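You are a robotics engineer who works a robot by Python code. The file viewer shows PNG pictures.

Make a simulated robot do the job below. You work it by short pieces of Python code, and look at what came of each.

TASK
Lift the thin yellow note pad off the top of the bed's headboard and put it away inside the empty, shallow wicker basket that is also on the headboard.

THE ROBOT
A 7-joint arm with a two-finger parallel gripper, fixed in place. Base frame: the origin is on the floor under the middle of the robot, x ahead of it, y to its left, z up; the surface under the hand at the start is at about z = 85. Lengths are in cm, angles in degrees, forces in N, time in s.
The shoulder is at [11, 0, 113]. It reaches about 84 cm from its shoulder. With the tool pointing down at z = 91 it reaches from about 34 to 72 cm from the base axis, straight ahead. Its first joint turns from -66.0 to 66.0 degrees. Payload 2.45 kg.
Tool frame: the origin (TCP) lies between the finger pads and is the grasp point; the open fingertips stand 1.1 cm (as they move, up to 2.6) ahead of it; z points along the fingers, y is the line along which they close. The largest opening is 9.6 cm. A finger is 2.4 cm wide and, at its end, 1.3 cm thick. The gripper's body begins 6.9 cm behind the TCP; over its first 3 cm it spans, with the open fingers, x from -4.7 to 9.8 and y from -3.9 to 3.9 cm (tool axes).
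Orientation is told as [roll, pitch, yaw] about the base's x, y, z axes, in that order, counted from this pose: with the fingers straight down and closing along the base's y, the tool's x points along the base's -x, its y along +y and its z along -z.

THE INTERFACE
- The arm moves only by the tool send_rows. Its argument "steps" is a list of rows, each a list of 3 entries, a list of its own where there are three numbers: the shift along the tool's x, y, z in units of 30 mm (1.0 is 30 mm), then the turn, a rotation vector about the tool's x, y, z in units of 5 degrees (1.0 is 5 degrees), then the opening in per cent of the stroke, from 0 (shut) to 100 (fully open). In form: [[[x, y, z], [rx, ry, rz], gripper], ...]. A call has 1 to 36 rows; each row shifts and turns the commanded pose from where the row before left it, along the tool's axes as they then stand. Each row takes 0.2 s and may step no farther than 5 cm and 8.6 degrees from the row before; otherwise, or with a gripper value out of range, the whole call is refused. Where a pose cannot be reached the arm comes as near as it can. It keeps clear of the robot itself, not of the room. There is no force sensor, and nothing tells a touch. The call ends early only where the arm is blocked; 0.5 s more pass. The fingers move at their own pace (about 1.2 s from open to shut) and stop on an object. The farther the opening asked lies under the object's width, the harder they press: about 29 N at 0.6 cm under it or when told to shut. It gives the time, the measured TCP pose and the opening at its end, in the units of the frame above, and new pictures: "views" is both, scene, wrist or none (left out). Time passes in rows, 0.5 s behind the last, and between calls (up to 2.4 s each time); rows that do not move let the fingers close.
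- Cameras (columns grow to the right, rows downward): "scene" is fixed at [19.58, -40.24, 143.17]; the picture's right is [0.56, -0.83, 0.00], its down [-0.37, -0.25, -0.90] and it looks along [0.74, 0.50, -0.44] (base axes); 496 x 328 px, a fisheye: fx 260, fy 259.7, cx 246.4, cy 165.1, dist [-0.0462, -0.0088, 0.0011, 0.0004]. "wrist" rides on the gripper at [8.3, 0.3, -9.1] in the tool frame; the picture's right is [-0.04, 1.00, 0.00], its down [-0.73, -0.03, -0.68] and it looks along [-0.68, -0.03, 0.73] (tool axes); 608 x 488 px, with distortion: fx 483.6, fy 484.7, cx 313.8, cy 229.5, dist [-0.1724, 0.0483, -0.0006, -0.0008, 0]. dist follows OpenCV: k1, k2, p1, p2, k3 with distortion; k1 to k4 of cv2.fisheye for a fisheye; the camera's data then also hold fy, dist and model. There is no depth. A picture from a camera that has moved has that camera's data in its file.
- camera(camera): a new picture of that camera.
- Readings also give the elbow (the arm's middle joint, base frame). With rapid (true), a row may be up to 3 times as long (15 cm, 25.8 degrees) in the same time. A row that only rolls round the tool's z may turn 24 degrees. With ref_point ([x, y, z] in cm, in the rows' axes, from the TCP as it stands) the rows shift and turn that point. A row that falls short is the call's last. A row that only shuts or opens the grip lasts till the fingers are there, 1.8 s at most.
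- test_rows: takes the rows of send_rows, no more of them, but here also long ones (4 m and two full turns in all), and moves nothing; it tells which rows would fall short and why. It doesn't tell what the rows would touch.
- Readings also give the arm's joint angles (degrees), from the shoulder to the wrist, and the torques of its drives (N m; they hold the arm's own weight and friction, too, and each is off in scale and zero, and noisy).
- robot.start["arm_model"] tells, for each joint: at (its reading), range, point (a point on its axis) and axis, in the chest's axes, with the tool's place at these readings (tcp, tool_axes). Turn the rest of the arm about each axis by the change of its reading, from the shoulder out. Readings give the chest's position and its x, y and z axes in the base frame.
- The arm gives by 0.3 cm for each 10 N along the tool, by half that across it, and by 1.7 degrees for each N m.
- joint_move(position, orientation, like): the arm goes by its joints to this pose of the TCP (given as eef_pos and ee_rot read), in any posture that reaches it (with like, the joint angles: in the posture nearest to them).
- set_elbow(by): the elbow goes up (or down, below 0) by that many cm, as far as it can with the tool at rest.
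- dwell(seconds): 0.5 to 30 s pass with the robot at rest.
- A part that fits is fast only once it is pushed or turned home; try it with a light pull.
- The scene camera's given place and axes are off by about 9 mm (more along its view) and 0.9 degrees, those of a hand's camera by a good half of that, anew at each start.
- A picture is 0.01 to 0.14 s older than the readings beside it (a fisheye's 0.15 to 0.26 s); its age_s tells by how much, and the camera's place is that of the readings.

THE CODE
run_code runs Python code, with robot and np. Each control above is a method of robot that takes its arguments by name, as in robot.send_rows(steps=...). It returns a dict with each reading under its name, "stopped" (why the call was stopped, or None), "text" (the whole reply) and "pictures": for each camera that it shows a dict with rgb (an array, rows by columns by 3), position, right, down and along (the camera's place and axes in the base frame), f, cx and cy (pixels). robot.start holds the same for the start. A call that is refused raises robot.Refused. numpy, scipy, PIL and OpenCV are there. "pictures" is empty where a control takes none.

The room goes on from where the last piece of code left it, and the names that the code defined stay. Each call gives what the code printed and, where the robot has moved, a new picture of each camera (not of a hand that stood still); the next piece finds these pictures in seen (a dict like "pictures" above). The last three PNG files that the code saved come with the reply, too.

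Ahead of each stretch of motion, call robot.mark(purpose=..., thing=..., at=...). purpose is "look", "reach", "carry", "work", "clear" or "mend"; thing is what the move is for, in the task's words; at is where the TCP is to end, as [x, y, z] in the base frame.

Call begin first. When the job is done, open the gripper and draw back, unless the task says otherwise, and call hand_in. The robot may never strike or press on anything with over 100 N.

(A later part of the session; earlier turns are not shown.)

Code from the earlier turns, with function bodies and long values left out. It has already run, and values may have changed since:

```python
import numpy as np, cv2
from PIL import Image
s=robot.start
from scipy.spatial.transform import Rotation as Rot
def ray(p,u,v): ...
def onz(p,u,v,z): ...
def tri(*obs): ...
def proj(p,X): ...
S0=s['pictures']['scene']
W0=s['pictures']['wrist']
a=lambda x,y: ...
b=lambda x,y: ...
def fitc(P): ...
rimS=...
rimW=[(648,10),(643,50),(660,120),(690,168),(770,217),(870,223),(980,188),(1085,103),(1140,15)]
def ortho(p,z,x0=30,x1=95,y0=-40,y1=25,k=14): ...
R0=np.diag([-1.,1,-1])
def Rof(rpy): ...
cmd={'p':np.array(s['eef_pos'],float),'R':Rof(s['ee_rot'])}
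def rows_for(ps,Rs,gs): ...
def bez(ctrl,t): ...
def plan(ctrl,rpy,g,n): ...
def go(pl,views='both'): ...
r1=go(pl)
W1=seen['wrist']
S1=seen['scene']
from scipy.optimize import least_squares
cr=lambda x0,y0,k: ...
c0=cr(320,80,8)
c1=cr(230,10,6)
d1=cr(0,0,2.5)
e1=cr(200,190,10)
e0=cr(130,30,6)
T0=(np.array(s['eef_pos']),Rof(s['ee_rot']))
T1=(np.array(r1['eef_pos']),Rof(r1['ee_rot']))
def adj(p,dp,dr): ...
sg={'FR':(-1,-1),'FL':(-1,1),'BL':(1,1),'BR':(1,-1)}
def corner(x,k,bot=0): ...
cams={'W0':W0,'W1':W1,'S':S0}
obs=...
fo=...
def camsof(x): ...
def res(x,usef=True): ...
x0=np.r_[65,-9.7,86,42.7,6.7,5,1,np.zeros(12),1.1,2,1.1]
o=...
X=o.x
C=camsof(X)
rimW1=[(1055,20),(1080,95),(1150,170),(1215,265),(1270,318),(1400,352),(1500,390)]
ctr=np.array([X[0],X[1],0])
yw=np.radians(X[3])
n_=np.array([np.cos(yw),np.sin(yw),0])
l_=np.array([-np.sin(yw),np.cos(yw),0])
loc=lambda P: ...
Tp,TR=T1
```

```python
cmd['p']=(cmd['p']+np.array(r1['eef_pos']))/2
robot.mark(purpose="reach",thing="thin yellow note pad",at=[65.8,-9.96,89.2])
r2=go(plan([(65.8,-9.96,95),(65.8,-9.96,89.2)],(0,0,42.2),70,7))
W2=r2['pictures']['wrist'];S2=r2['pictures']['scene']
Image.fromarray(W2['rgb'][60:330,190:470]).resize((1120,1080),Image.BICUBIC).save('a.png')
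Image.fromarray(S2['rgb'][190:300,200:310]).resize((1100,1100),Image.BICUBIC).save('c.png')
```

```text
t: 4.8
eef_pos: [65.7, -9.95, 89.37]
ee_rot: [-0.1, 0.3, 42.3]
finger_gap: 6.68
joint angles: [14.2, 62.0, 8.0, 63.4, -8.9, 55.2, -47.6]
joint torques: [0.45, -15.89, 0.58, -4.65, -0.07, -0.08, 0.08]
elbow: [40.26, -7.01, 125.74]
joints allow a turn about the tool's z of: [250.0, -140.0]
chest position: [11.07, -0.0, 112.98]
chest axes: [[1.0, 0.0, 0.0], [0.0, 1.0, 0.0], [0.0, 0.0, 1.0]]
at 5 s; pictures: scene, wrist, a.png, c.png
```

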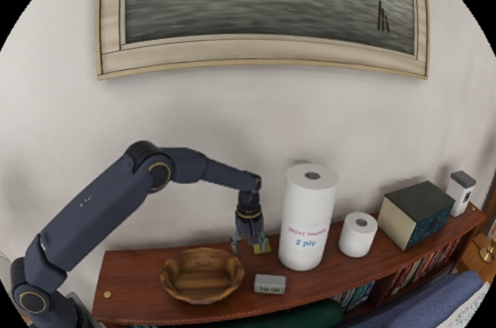

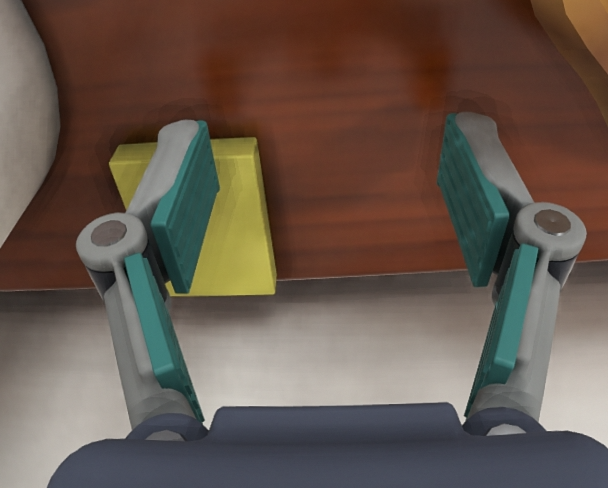

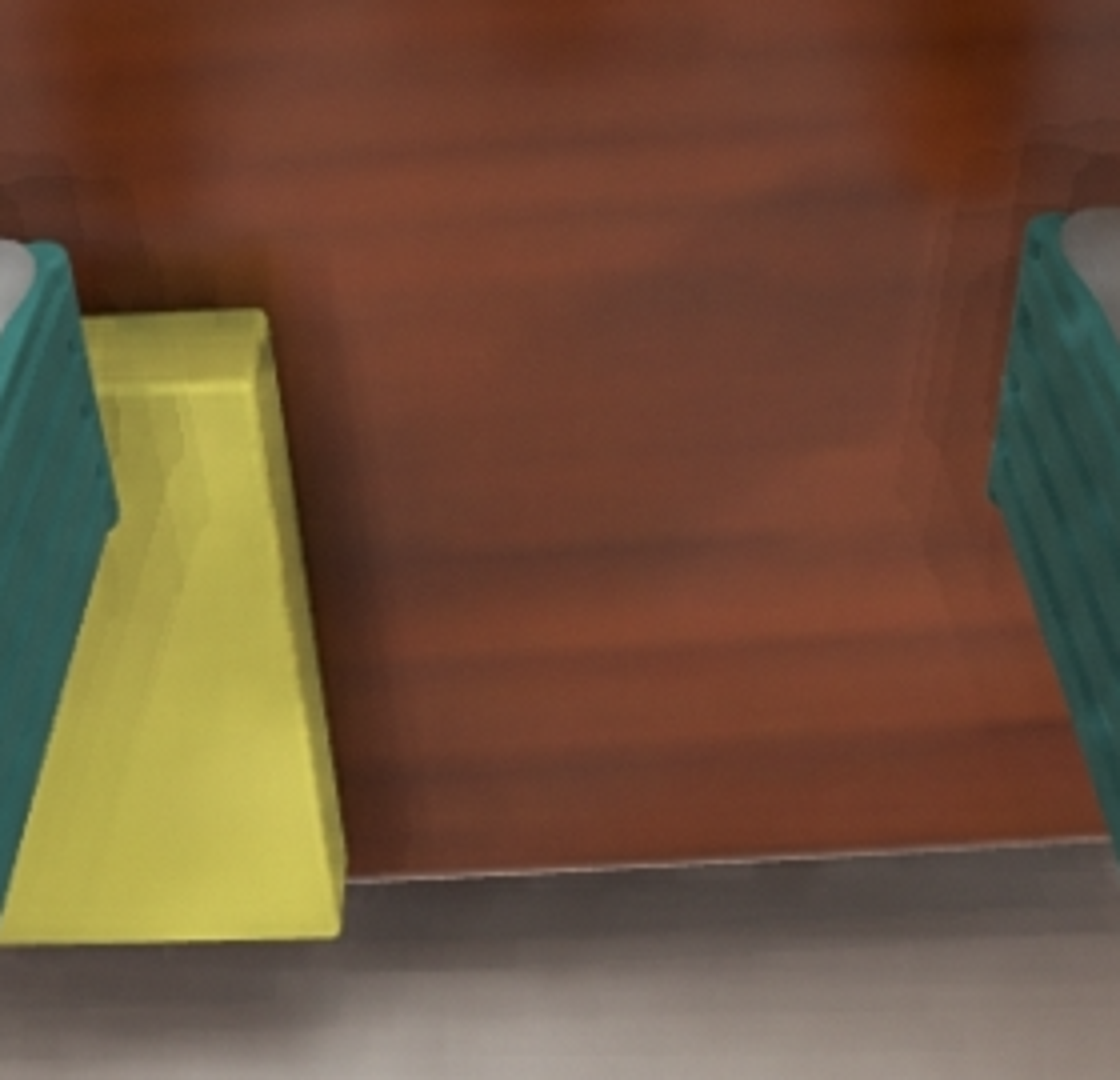

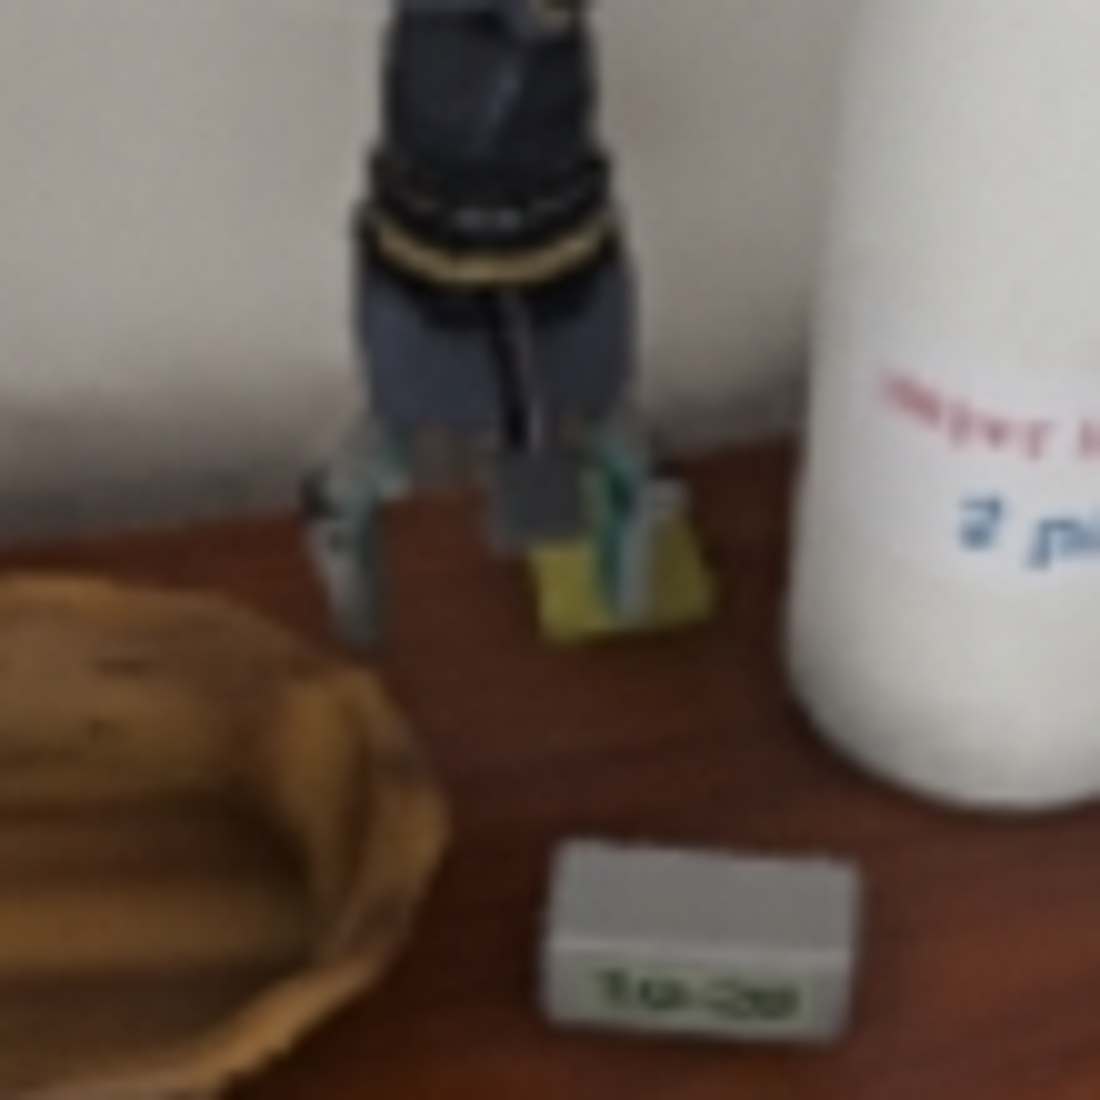

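```python
W3=robot.camera(camera='wrist')['pictures']['wrist'];q=robot.camera(camera='scene');S3=q['pictures']['scene'];print(q['text'])
print(np.abs(W3['rgb'].astype(int)-W2['rgb']).mean())
Image.fromarray(W3['rgb'][120:320,90:300]).resize((1260,1200),Image.BICUBIC).save('a.png')
Image.fromarray(S3['rgb'][190:300,200:310]).resize((1100,1100),Image.BICUBIC).save('c.png')
Image.fromarray(W3['rgb']).save('b.png')
CW=adj(W2,X[7:10],X[10:13]);f2=cr(190,60,4)
for nm,uv,z in [('FL top',f2(255,385),85.6),('FL bot',f2(265,309),84.4),('BL top',f2(338,937),85.6),('BL bot',f2(347,865),84.4),('FR top',(109,162),85.6),('FR bot',(118,145),84.4)]:
    P=onz(CW,*uv,z);print(nm,P,loc(P))
print('back edge',[loc(onz(CW,*p,84.4)).round(2).tolist() for p in [(0,291),f2(350,881),f2(1100,840),(600,260)]])
```

```text
taken
7.355245182628703
FL top [ 68.08 -11.07  85.6 ] [ 0.94 -2.35]
FL bot [ 68.11 -11.09  84.4 ] [ 0.96 -2.39]
BL top [73.19 -6.41 85.6 ] [ 7.86 -2.33]
BL bot [73.33 -6.27 84.4 ] [ 8.06 -2.33]
FR top [ 71.39 -14.75  85.6 ] [ 0.92 -7.3 ]
FR bot [ 71.52 -14.76  84.4 ] [ 1.01 -7.4 ]
back edge [[8.94, -16.37], [8.32, -2.32], [7.99, 6.02], [7.7, 12.39]]
at 5 s; pictures: a.png, c.png, b.png
```

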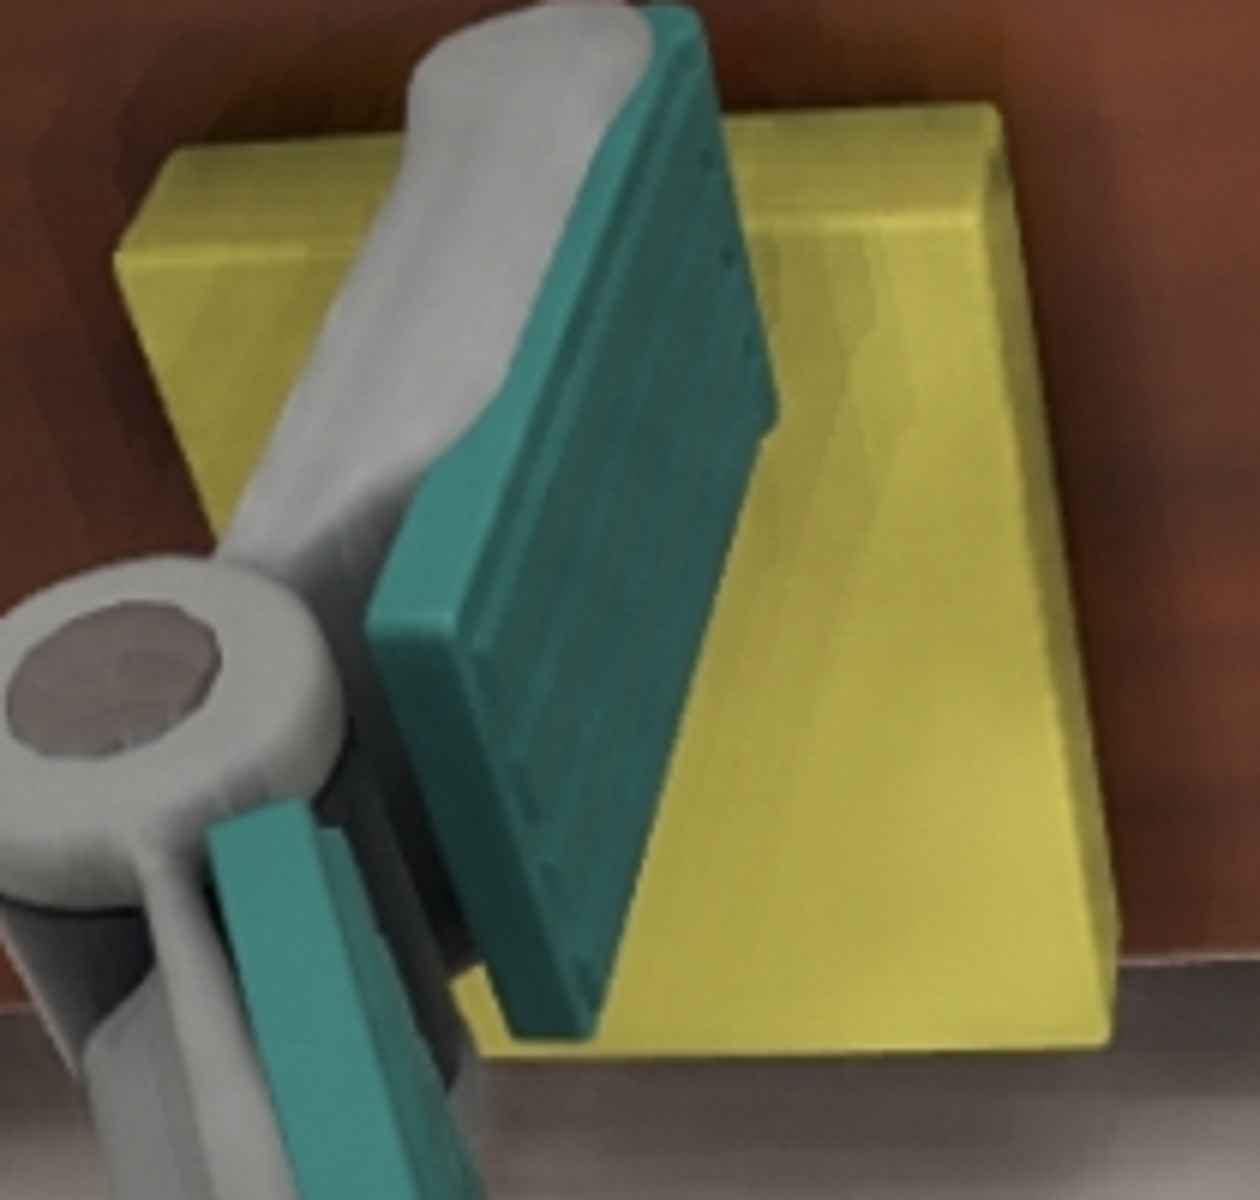

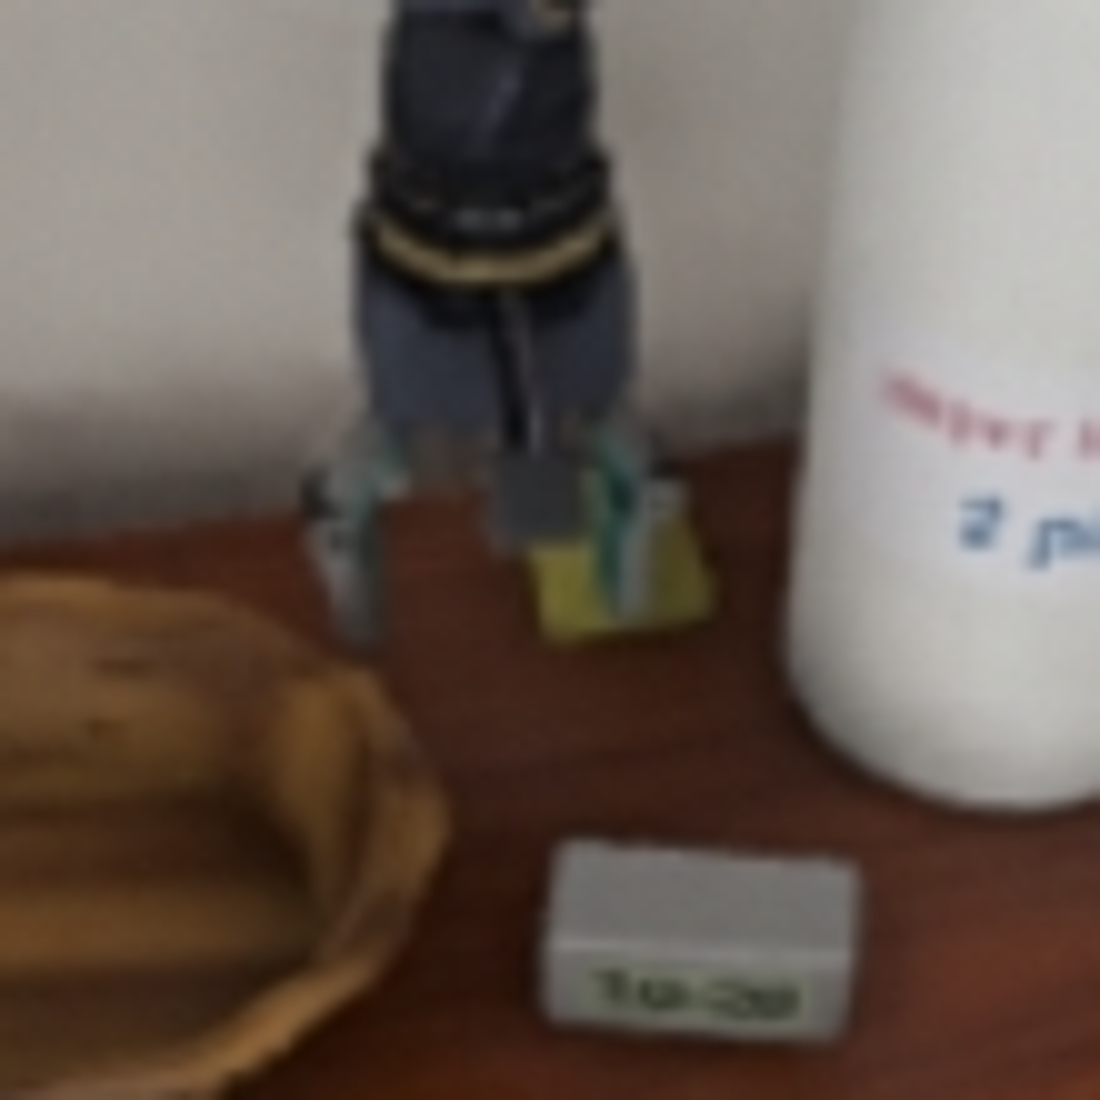

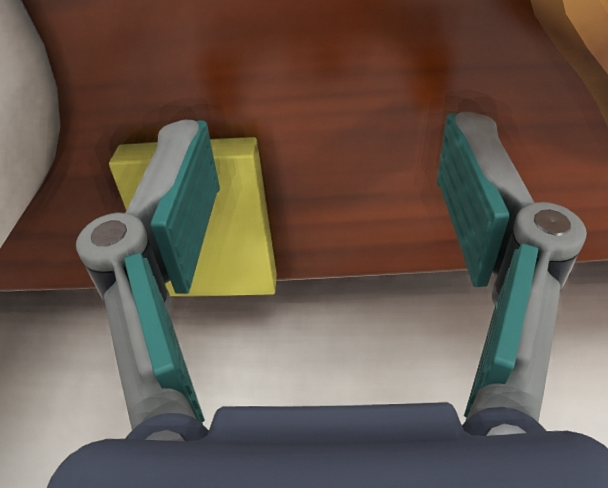

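```python
C=camsof(X);C['W2']=CW
# silhouettes of the roll: side lines (vertical tangents) and base arcs
Image.fromarray(np.hstack([cv2.resize(W1['rgb'][0:400,0:160],None,fx=3,fy=3,interpolation=cv2.INTER_CUBIC),cv2.resize(W2['rgb'][0:400,0:160],None,fx=3,fy=3,interpolation=cv2.INTER_CUBIC)])).save('a.png')
def edge_row(im,v,u0,u1):
    g=im[v-1:v+2,u0:u1,2].astype(float).mean(0);d=np.abs(np.diff(g));i=int(np.argmax(d));lo=max(i-1,0);w=d[lo:i+2]
    return u0+(np.arange(lo,lo+len(w))*w).sum()/w.sum()+.5
for nm,im,vs,u0,u1 in [('W1',W1['rgb'],range(5,200,15),60,150),('W2',W2['rgb'],range(5,240,15),0,80)]:
    pts=[(edge_row(im,v,u0,u1),v) for v in vs]
    print(nm,[loc(onz(C[nm],*p,84.4)).round(1).tolist() for p in pts])
print('W0 base',[loc(onz(C['W0'],*b(*p),84.4)).round(1).tolist() for p in [(428,370),(460,330),(520,313),(590,326),(640,365),(650,400),(652,600),(654,800),(330,800)]])
# vertical tangents
tang=[('W0',(edge_row(W0['rgb'],v,315,335),v)) for v in (215,230,245)]+[('W0',b(654,790)),('W0',b(332,795)),('W0',b(402,470)),('W1',d1(160,590)),('W1',d1(5,888)),('W1',d1(240,450)),('S',a(893,385)),('S',a(935,10)),('S',a(1160,390)),('S',a(1232,10))]
def rr(x):
    out=[]
    for c,uv in tang:
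        o_,d_=ray(C[c],*uv);d2=d_[:2]/np.linalg.norm(d_[:2]);v=x[:2]-o_[:2]
        out.append(abs(d2[0]*v[1]-d2[1]*v[0])-x[2])
    return out
o=least_squares(rr,[74,-23,6.8]);print(o.x,loc(np.r_[o.x[:2],0]),o.fun);roll=o.x
# wall profiles
def wall(p,off,l0=-4,l1=8,z0=72,z1=100,k=10):
    ls=np.arange(l1,l0,-1/k);zs=np.arange(z1,z0,-1/k);L,Z=np.meshgrid(ls,zs)
    P=ctr+np.outer(8.22-0.0435*L.ravel()+off,n_)+np.outer(L.ravel(),l_);P[:,2]=Z.ravel()
    uv=proj(p,P).reshape(L.shape+(2,)).astype(np.float32)
    return cv2.remap(p['rgb'],uv[...,0],uv[...,1],cv2.INTER_CUBIC)
Image.fromarray(np.vstack([np.hstack([wall(C[c],off,-8,16) for c in ('S','W0','W1','W2')]) for off in (0,2,4,6)])).save('b.png')
```

```text
W1 [[-5.1, -9.3], [-4.4, -9.1], [-3.6, -8.9], [-2.8, -8.8], [-2.1, -8.9], [-1.3, -9.0], [-0.4, -9.2], [0.4, -9.6], [1.3, -10.1], [2.2, -10.8], [3.2, -11.6], [4.1, -12.4], [5.2, -13.3]]
W2 [[-4.2, -9.0], [-3.7, -8.9], [-3.2, -8.8], [-2.7, -8.8], [-2.2, -8.8], [-1.6, -8.9], [-1.1, -9.0], [-0.5, -9.1], [0.0, -9.3], [0.6, -9.6], [1.3, -10.0], [1.9, -10.5], [2.6, -11.2], [3.3, -11.9], [4.1, -12.8], [4.9, -13.6]]
W0 base [[-8.9, -18.1], [-9.4, -14.5], [-7.8, -11.2], [-4.4, -9.0], [-0.4, -8.9], [1.9, -10.3], [15.7, -23.2], [38.3, -44.2], [16.6, -68.2]]
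[ 74.74 -23.26   6.78] [ -2.31 -15.86] [-0.    0.    0.   -0.05 -0.09  0.17  0.06 -0.02  0.15 -0.06 -0.09  0.45
 -0.52]
at 5 s; pictures: a.png, b.png
```

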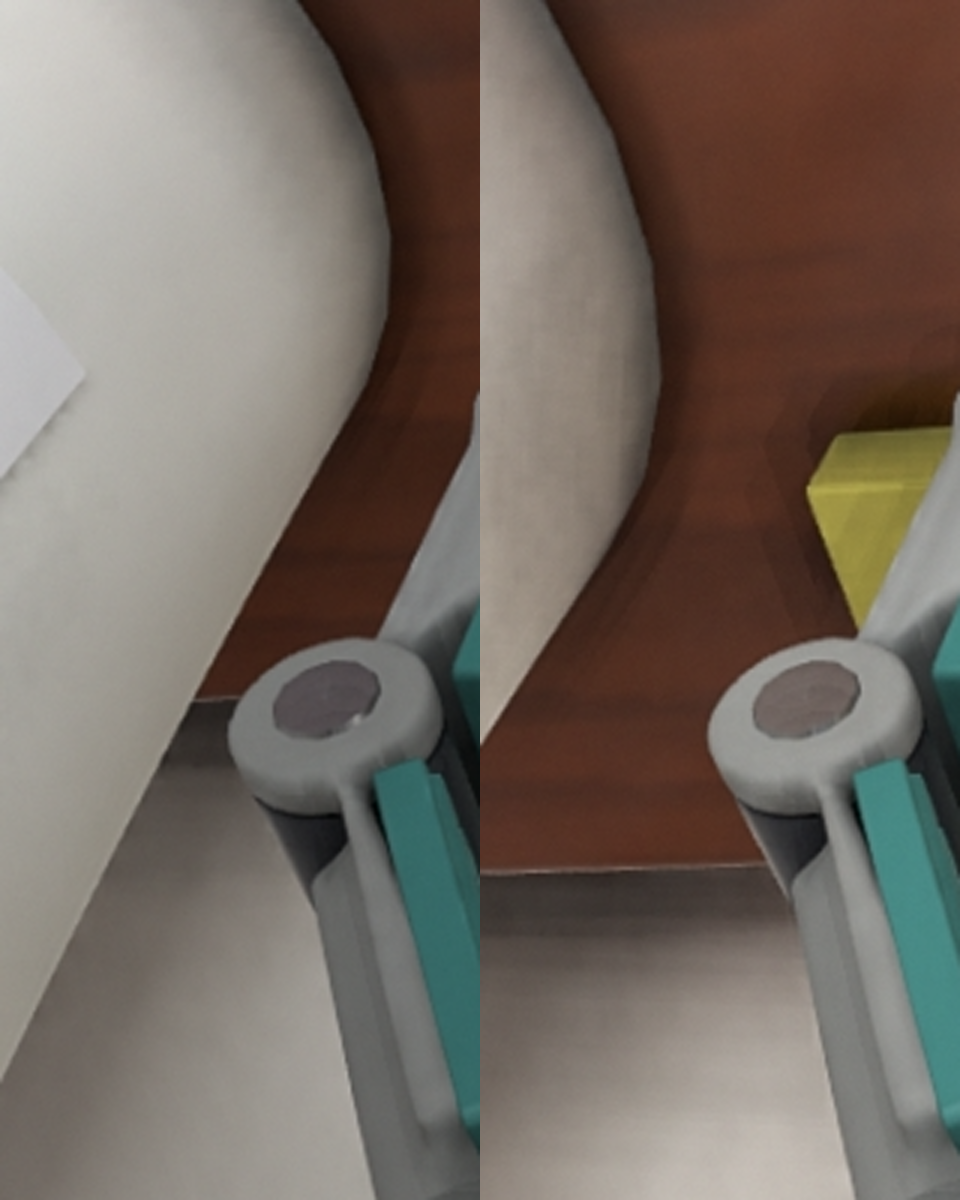

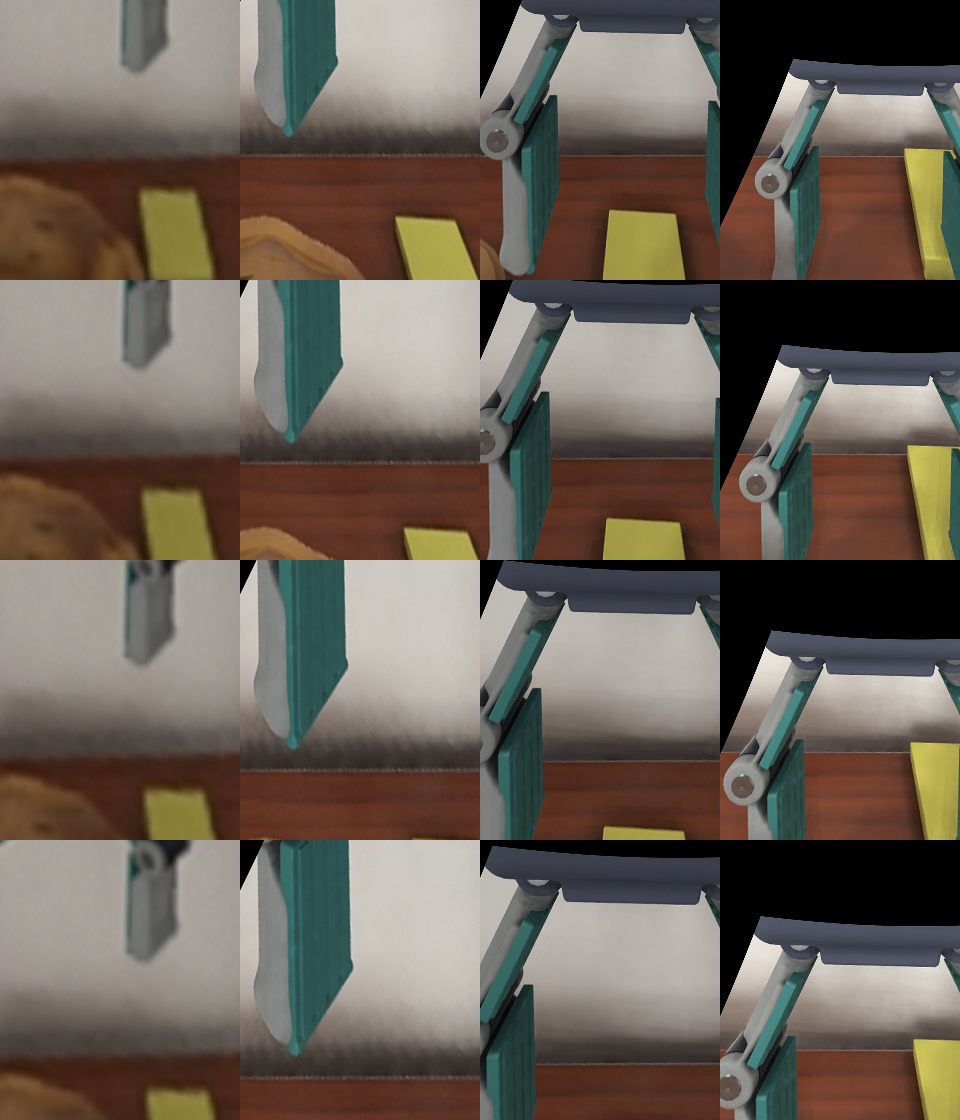

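```python
def lean(al,be,yaw=None):
    up=np.array([0,0,1.])-np.tan(np.radians(al))*n_+np.tan(np.radians(be))*l_;z=-up/np.linalg.norm(up)
    y=l_-(l_@z)*z;y/=np.linalg.norm(y);R=np.stack([np.cross(y,z),y,z],1)
    return R,Rot.from_matrix(R@R0).as_euler('xyz',degrees=True)
Rg,rpy_g=lean(4,2)
tipP=lambda n,l,z:ctr+n*n_+l*l_+np.array([0,0,z])
pre=tipP(4.25,-4.8,86.5)-Rg[:,2]*2.3
fin=tipP(4.3,-4.82,84.7)-Rg[:,2]*2.45
print(rpy_g,pre,fin)
cmd['p']=(cmd['p']+np.array(r2['eef_pos']))/2
pl=plan([tipP(3.2,-2.6,89.6),pre],rpy_g,65,7)
cs=dict(cmd)
t=robot.test_rows(steps=rows_for(pl[0]+[fin],list(pl[1])+[Rg],pl[2]+[65]));print(t['text'])
if 'every row is in reach' in t['text']:
    robot.mark(purpose="reach",thing="thin yellow note pad",at=[float(v) for v in pre])
    r3=go(pl)
    W4=r3['pictures']['wrist'];S4=r3['pictures']['scene']
    Image.fromarray(W4['rgb'][40:320,170:480]).resize((1240,1120),Image.BICUBIC).save('a.png')
    Image.fromarray(S4['rgb'][140:290,200:330]).resize((1040,1200),Image.BICUBIC).save('c.png')
```

```text
[-2.   -4.   42.21] [ 72.   -10.71  88.79] [ 72.04 -10.69  87.14]
every row is in reach
t: 6.5
eef_pos: [71.86, -10.85, 88.73]
ee_rot: [-1.6, -3.7, 42.2]
finger_gap: 6.23
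joint angles: [13.5, 75.2, 9.4, 36.6, -7.8, 65.1, -50.5]
joint torques: [0.38, -17.36, 0.5, -5.13, -0.06, -0.18, 0.07]
elbow: [42.06, -7.02, 118.32]
joints allow a turn about the tool's z of: [240.0, -130.0]
chest position: [11.07, -0.0, 112.98]
chest axes: [[1.0, 0.0, 0.0], [0.0, 1.0, 0.0], [0.0, 0.0, 1.0]]
at 7 s; pictures: scene, wrist, a.png, c.png
```

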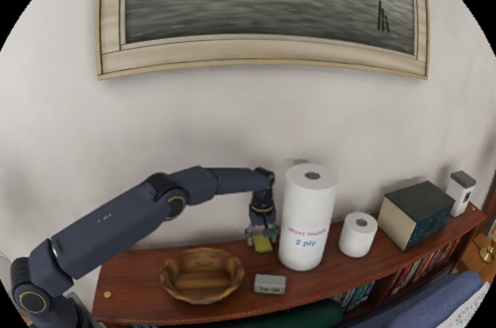

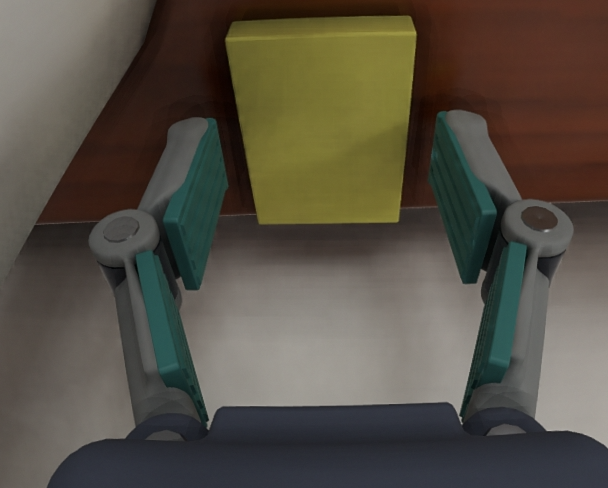

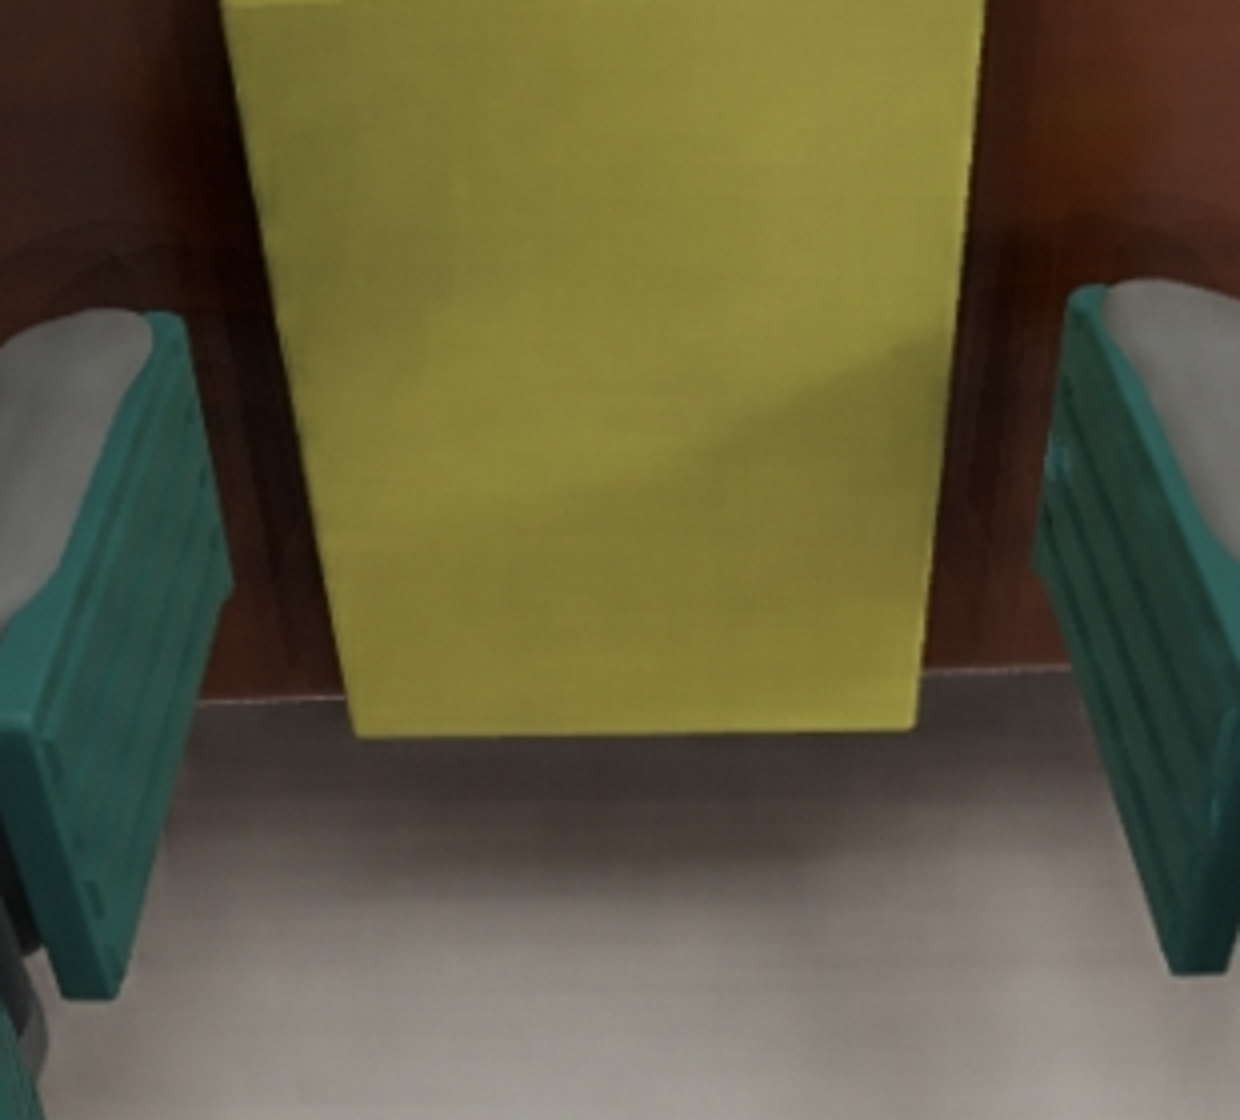

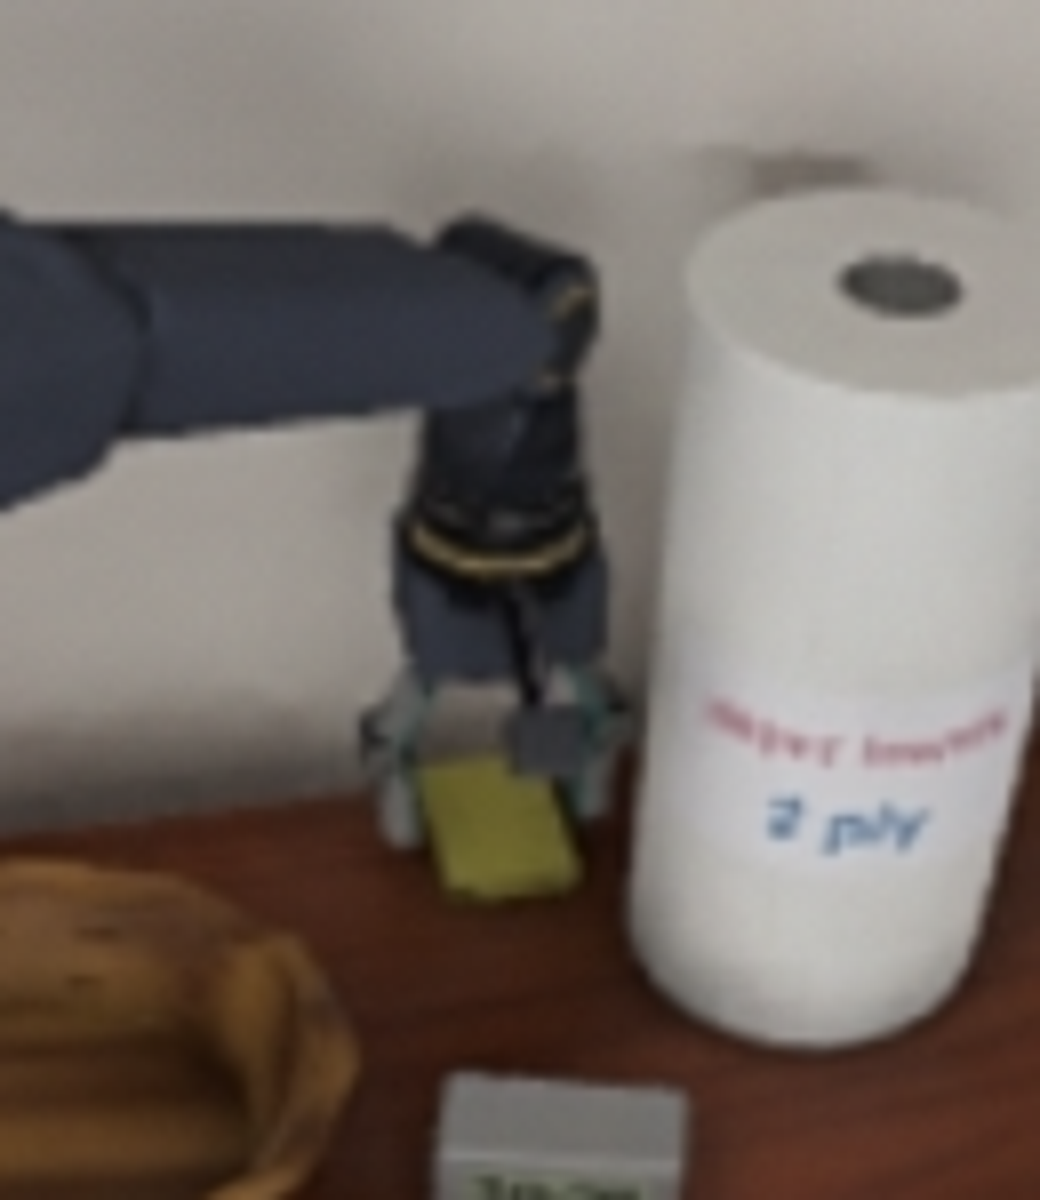

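```python
C4=adj(W4,X[7:10],X[10:13]);f4=cr(170,40,4)
o4=[('FR',0,(226,40)),('FL',0,(416,33)),('BL',0,f4(914,728)),('BR',0,f4(356,739)),('FR',1,(233,21)),('FL',1,(411,15.5))]
def r4(x):
    y=np.r_[x,X[4:7]];return np.concatenate([proj(C4,corner(y,k,bt))[0]-uv for k,bt,uv in o4])
o=least_squares(r4,[72.3,-10.6,85.6,42.2]);print(o.x,o.fun,loc(np.r_[o.x[:2],0]))
P4=o.x
T3=(np.array(r3['eef_pos']),Rof(r3['ee_rot']))
for k in sg: print(k,T3[1].T@(corner(np.r_[P4,X[4:7]],k)-T3[0]))
print('back edge',[loc(onz(C4,*p,84.4)).round(2).tolist() for p in [f4(210,704),f4(1060,668)]])
```

```text
[ 72.38 -10.55  85.53  42.71] [-0.22 -0.48  0.43  0.43  0.04  0.29  0.39 -0.43 -0.15  0.28 -0.43 -0.12] [ 4.48 -4.86]
FR [ 3.09 -2.58  3.08]
FL [3.14 2.42 2.94]
BL [-3.85  2.5   3.39]
BR [-3.89 -2.51  3.53]
back edge [[8.67, -9.0], [8.3, -0.8]]
at 7 s; pictures: none, as the robot has not moved
```

```python
tgt=cmd['p']+Rg[:,2]*1.65+n_*0.05
robot.mark(purpose="reach",thing="thin yellow note pad",at=[float(v) for v in tgt])
ps,Rs,gs=plan([tgt],rpy_g,65,4)
ps+=[tgt,tgt];Rs=list(Rs)+[Rs[-1]]*2;gs+=[65,43]
r4_=go((ps,Rs,gs))
W5=r4_['pictures']['wrist'];S5=r4_['pictures']['scene']
Image.fromarray(W5['rgb'][20:320,170:480]).resize((1240,1200),Image.BICUBIC).save('a.png')
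```

```text
t: 8.9
eef_pos: [72.08, -10.56, 87.55]
ee_rot: [-1.4, -3.8, 42.1]
finger_gap: 4.99
joint angles: [13.2, 77.1, 9.4, 34.9, -7.7, 65.0, -50.4]
joint torques: [1.93, -11.66, -0.7, -4.42, -0.72, -1.19, 0.01]
elbow: [42.03, -6.76, 117.48]
joints allow a turn about the tool's z of: [230.0, -130.0]
chest position: [11.04, 0.01, 112.98]
chest axes: [[1.0, 0.0, 0.0003], [0.0, 1.0, -0.0001], [-0.0003, 0.0001, 1.0]]
at 9 s; pictures: scene, wrist, a.png
```

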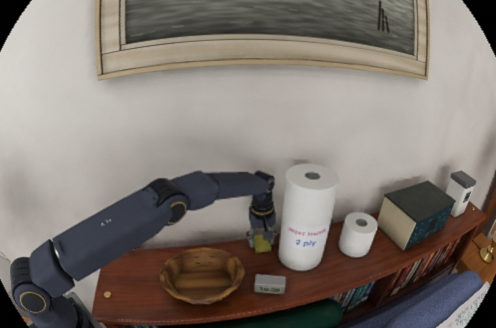

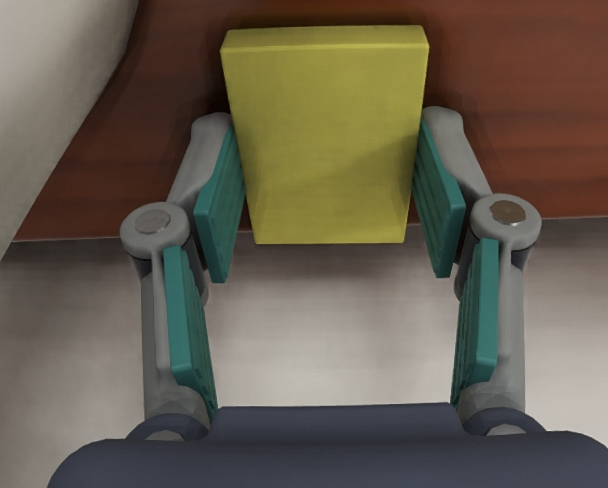

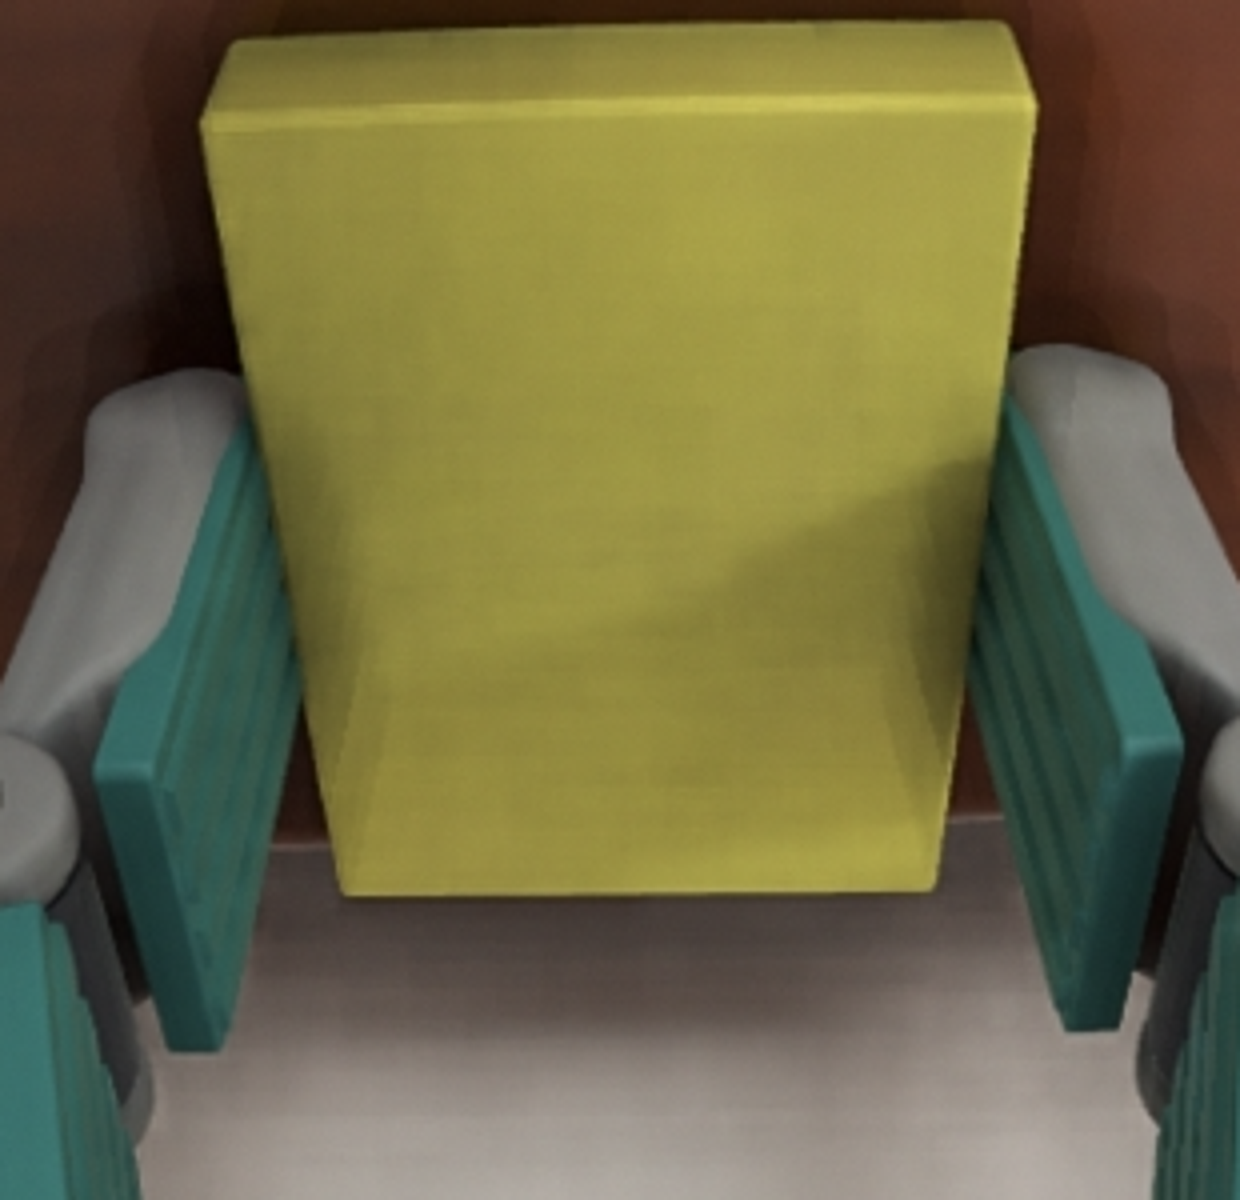

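```python
flW=[(718,15),(733,62),(785,107),(855,118),(930,92),(1005,25)]
flS=[(268,580),(275,535),(310,497),(430,482),(545,485),(600,520),(615,565)]
for z in (84.8,85.3,86): print(z,fitc([onz(C['S'],*a(*p),z) for p in flS]),fitc([onz(C['W0'],*b(*p),z) for p in flW]))
over=np.array([48.7,-6.3,95.5])
p0=cmd['p'].copy()
pl=plan([p0+np.array([0,0,10])+l_*0.8,(58,-6.5,99),over],rpy_g,43,14)
print(np.array(pl[0]))
t=robot.test_rows(steps=rows_for(*pl));print(t['text'])
if 'every row is in reach' in t['text']:
    robot.mark(purpose="carry",thing="thin yellow note pad",at=[float(v) for v in over])
    r5=go(pl)
    W6=r5['pictures']['wrist'];S6=r5['pictures']['scene']
    Image.fromarray(W6['rgb']).resize((1216,976),Image.BICUBIC).save('b.png')
    Image.fromarray(S6['rgb'][190:328,130:350]).resize((1320,828),Image.BICUBIC).save('a.png')
```

```text
84.8 (array([47.04, -7.18]), np.float64(8.52), 0.54) (array([49.41, -6.07]), np.float64(7.07), 0.17)
85.3 (array([46.8 , -7.46]), np.float64(8.45), 0.54) (array([49.28, -6.19]), np.float64(6.99), 0.17)
86 (array([46.47, -7.84]), np.float64(8.35), 0.53) (array([49.09, -6.34]), np.float64(6.88), 0.17)
[[ 72.13 -10.61  87.58]
 [ 71.95 -10.52  88.74]
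 [ 71.45 -10.32  90.35]
 [ 70.43  -9.99  92.16]
 [ 68.79  -9.52  93.89]
 [ 66.51  -8.95  95.34]
 [ 63.72  -8.32  96.39]
 [ 60.63  -7.71  96.97]
 [ 57.51  -7.17  97.13]
 [ 54.61  -6.76  96.93]
 [ 52.15  -6.5   96.51]
 [ 50.28  -6.36  96.03]
 [ 49.11  -6.31  95.65]
 [ 48.7   -6.3   95.5 ]]
every row is in reach
t: 12.1
eef_pos: [48.61, -6.32, 95.53]
ee_rot: [-2.0, -3.8, 42.2]
finger_gap: 4.99
joint angles: [19.3, 28.4, 10.6, 117.6, -6.3, 30.7, -46.9]
joint torques: [0.27, -10.39, 0.47, -4.13, -0.05, -0.02, 0.07]
elbow: [27.96, -5.04, 140.05]
joints allow a turn about the tool's z of: [280.0, -170.0]
chest position: [11.07, -0.0, 112.98]
chest axes: [[1.0, 0.0, 0.0], [0.0, 1.0, 0.0], [0.0, 0.0, 1.0]]
at 12 s; pictures: scene, wrist, b.png, a.png
```

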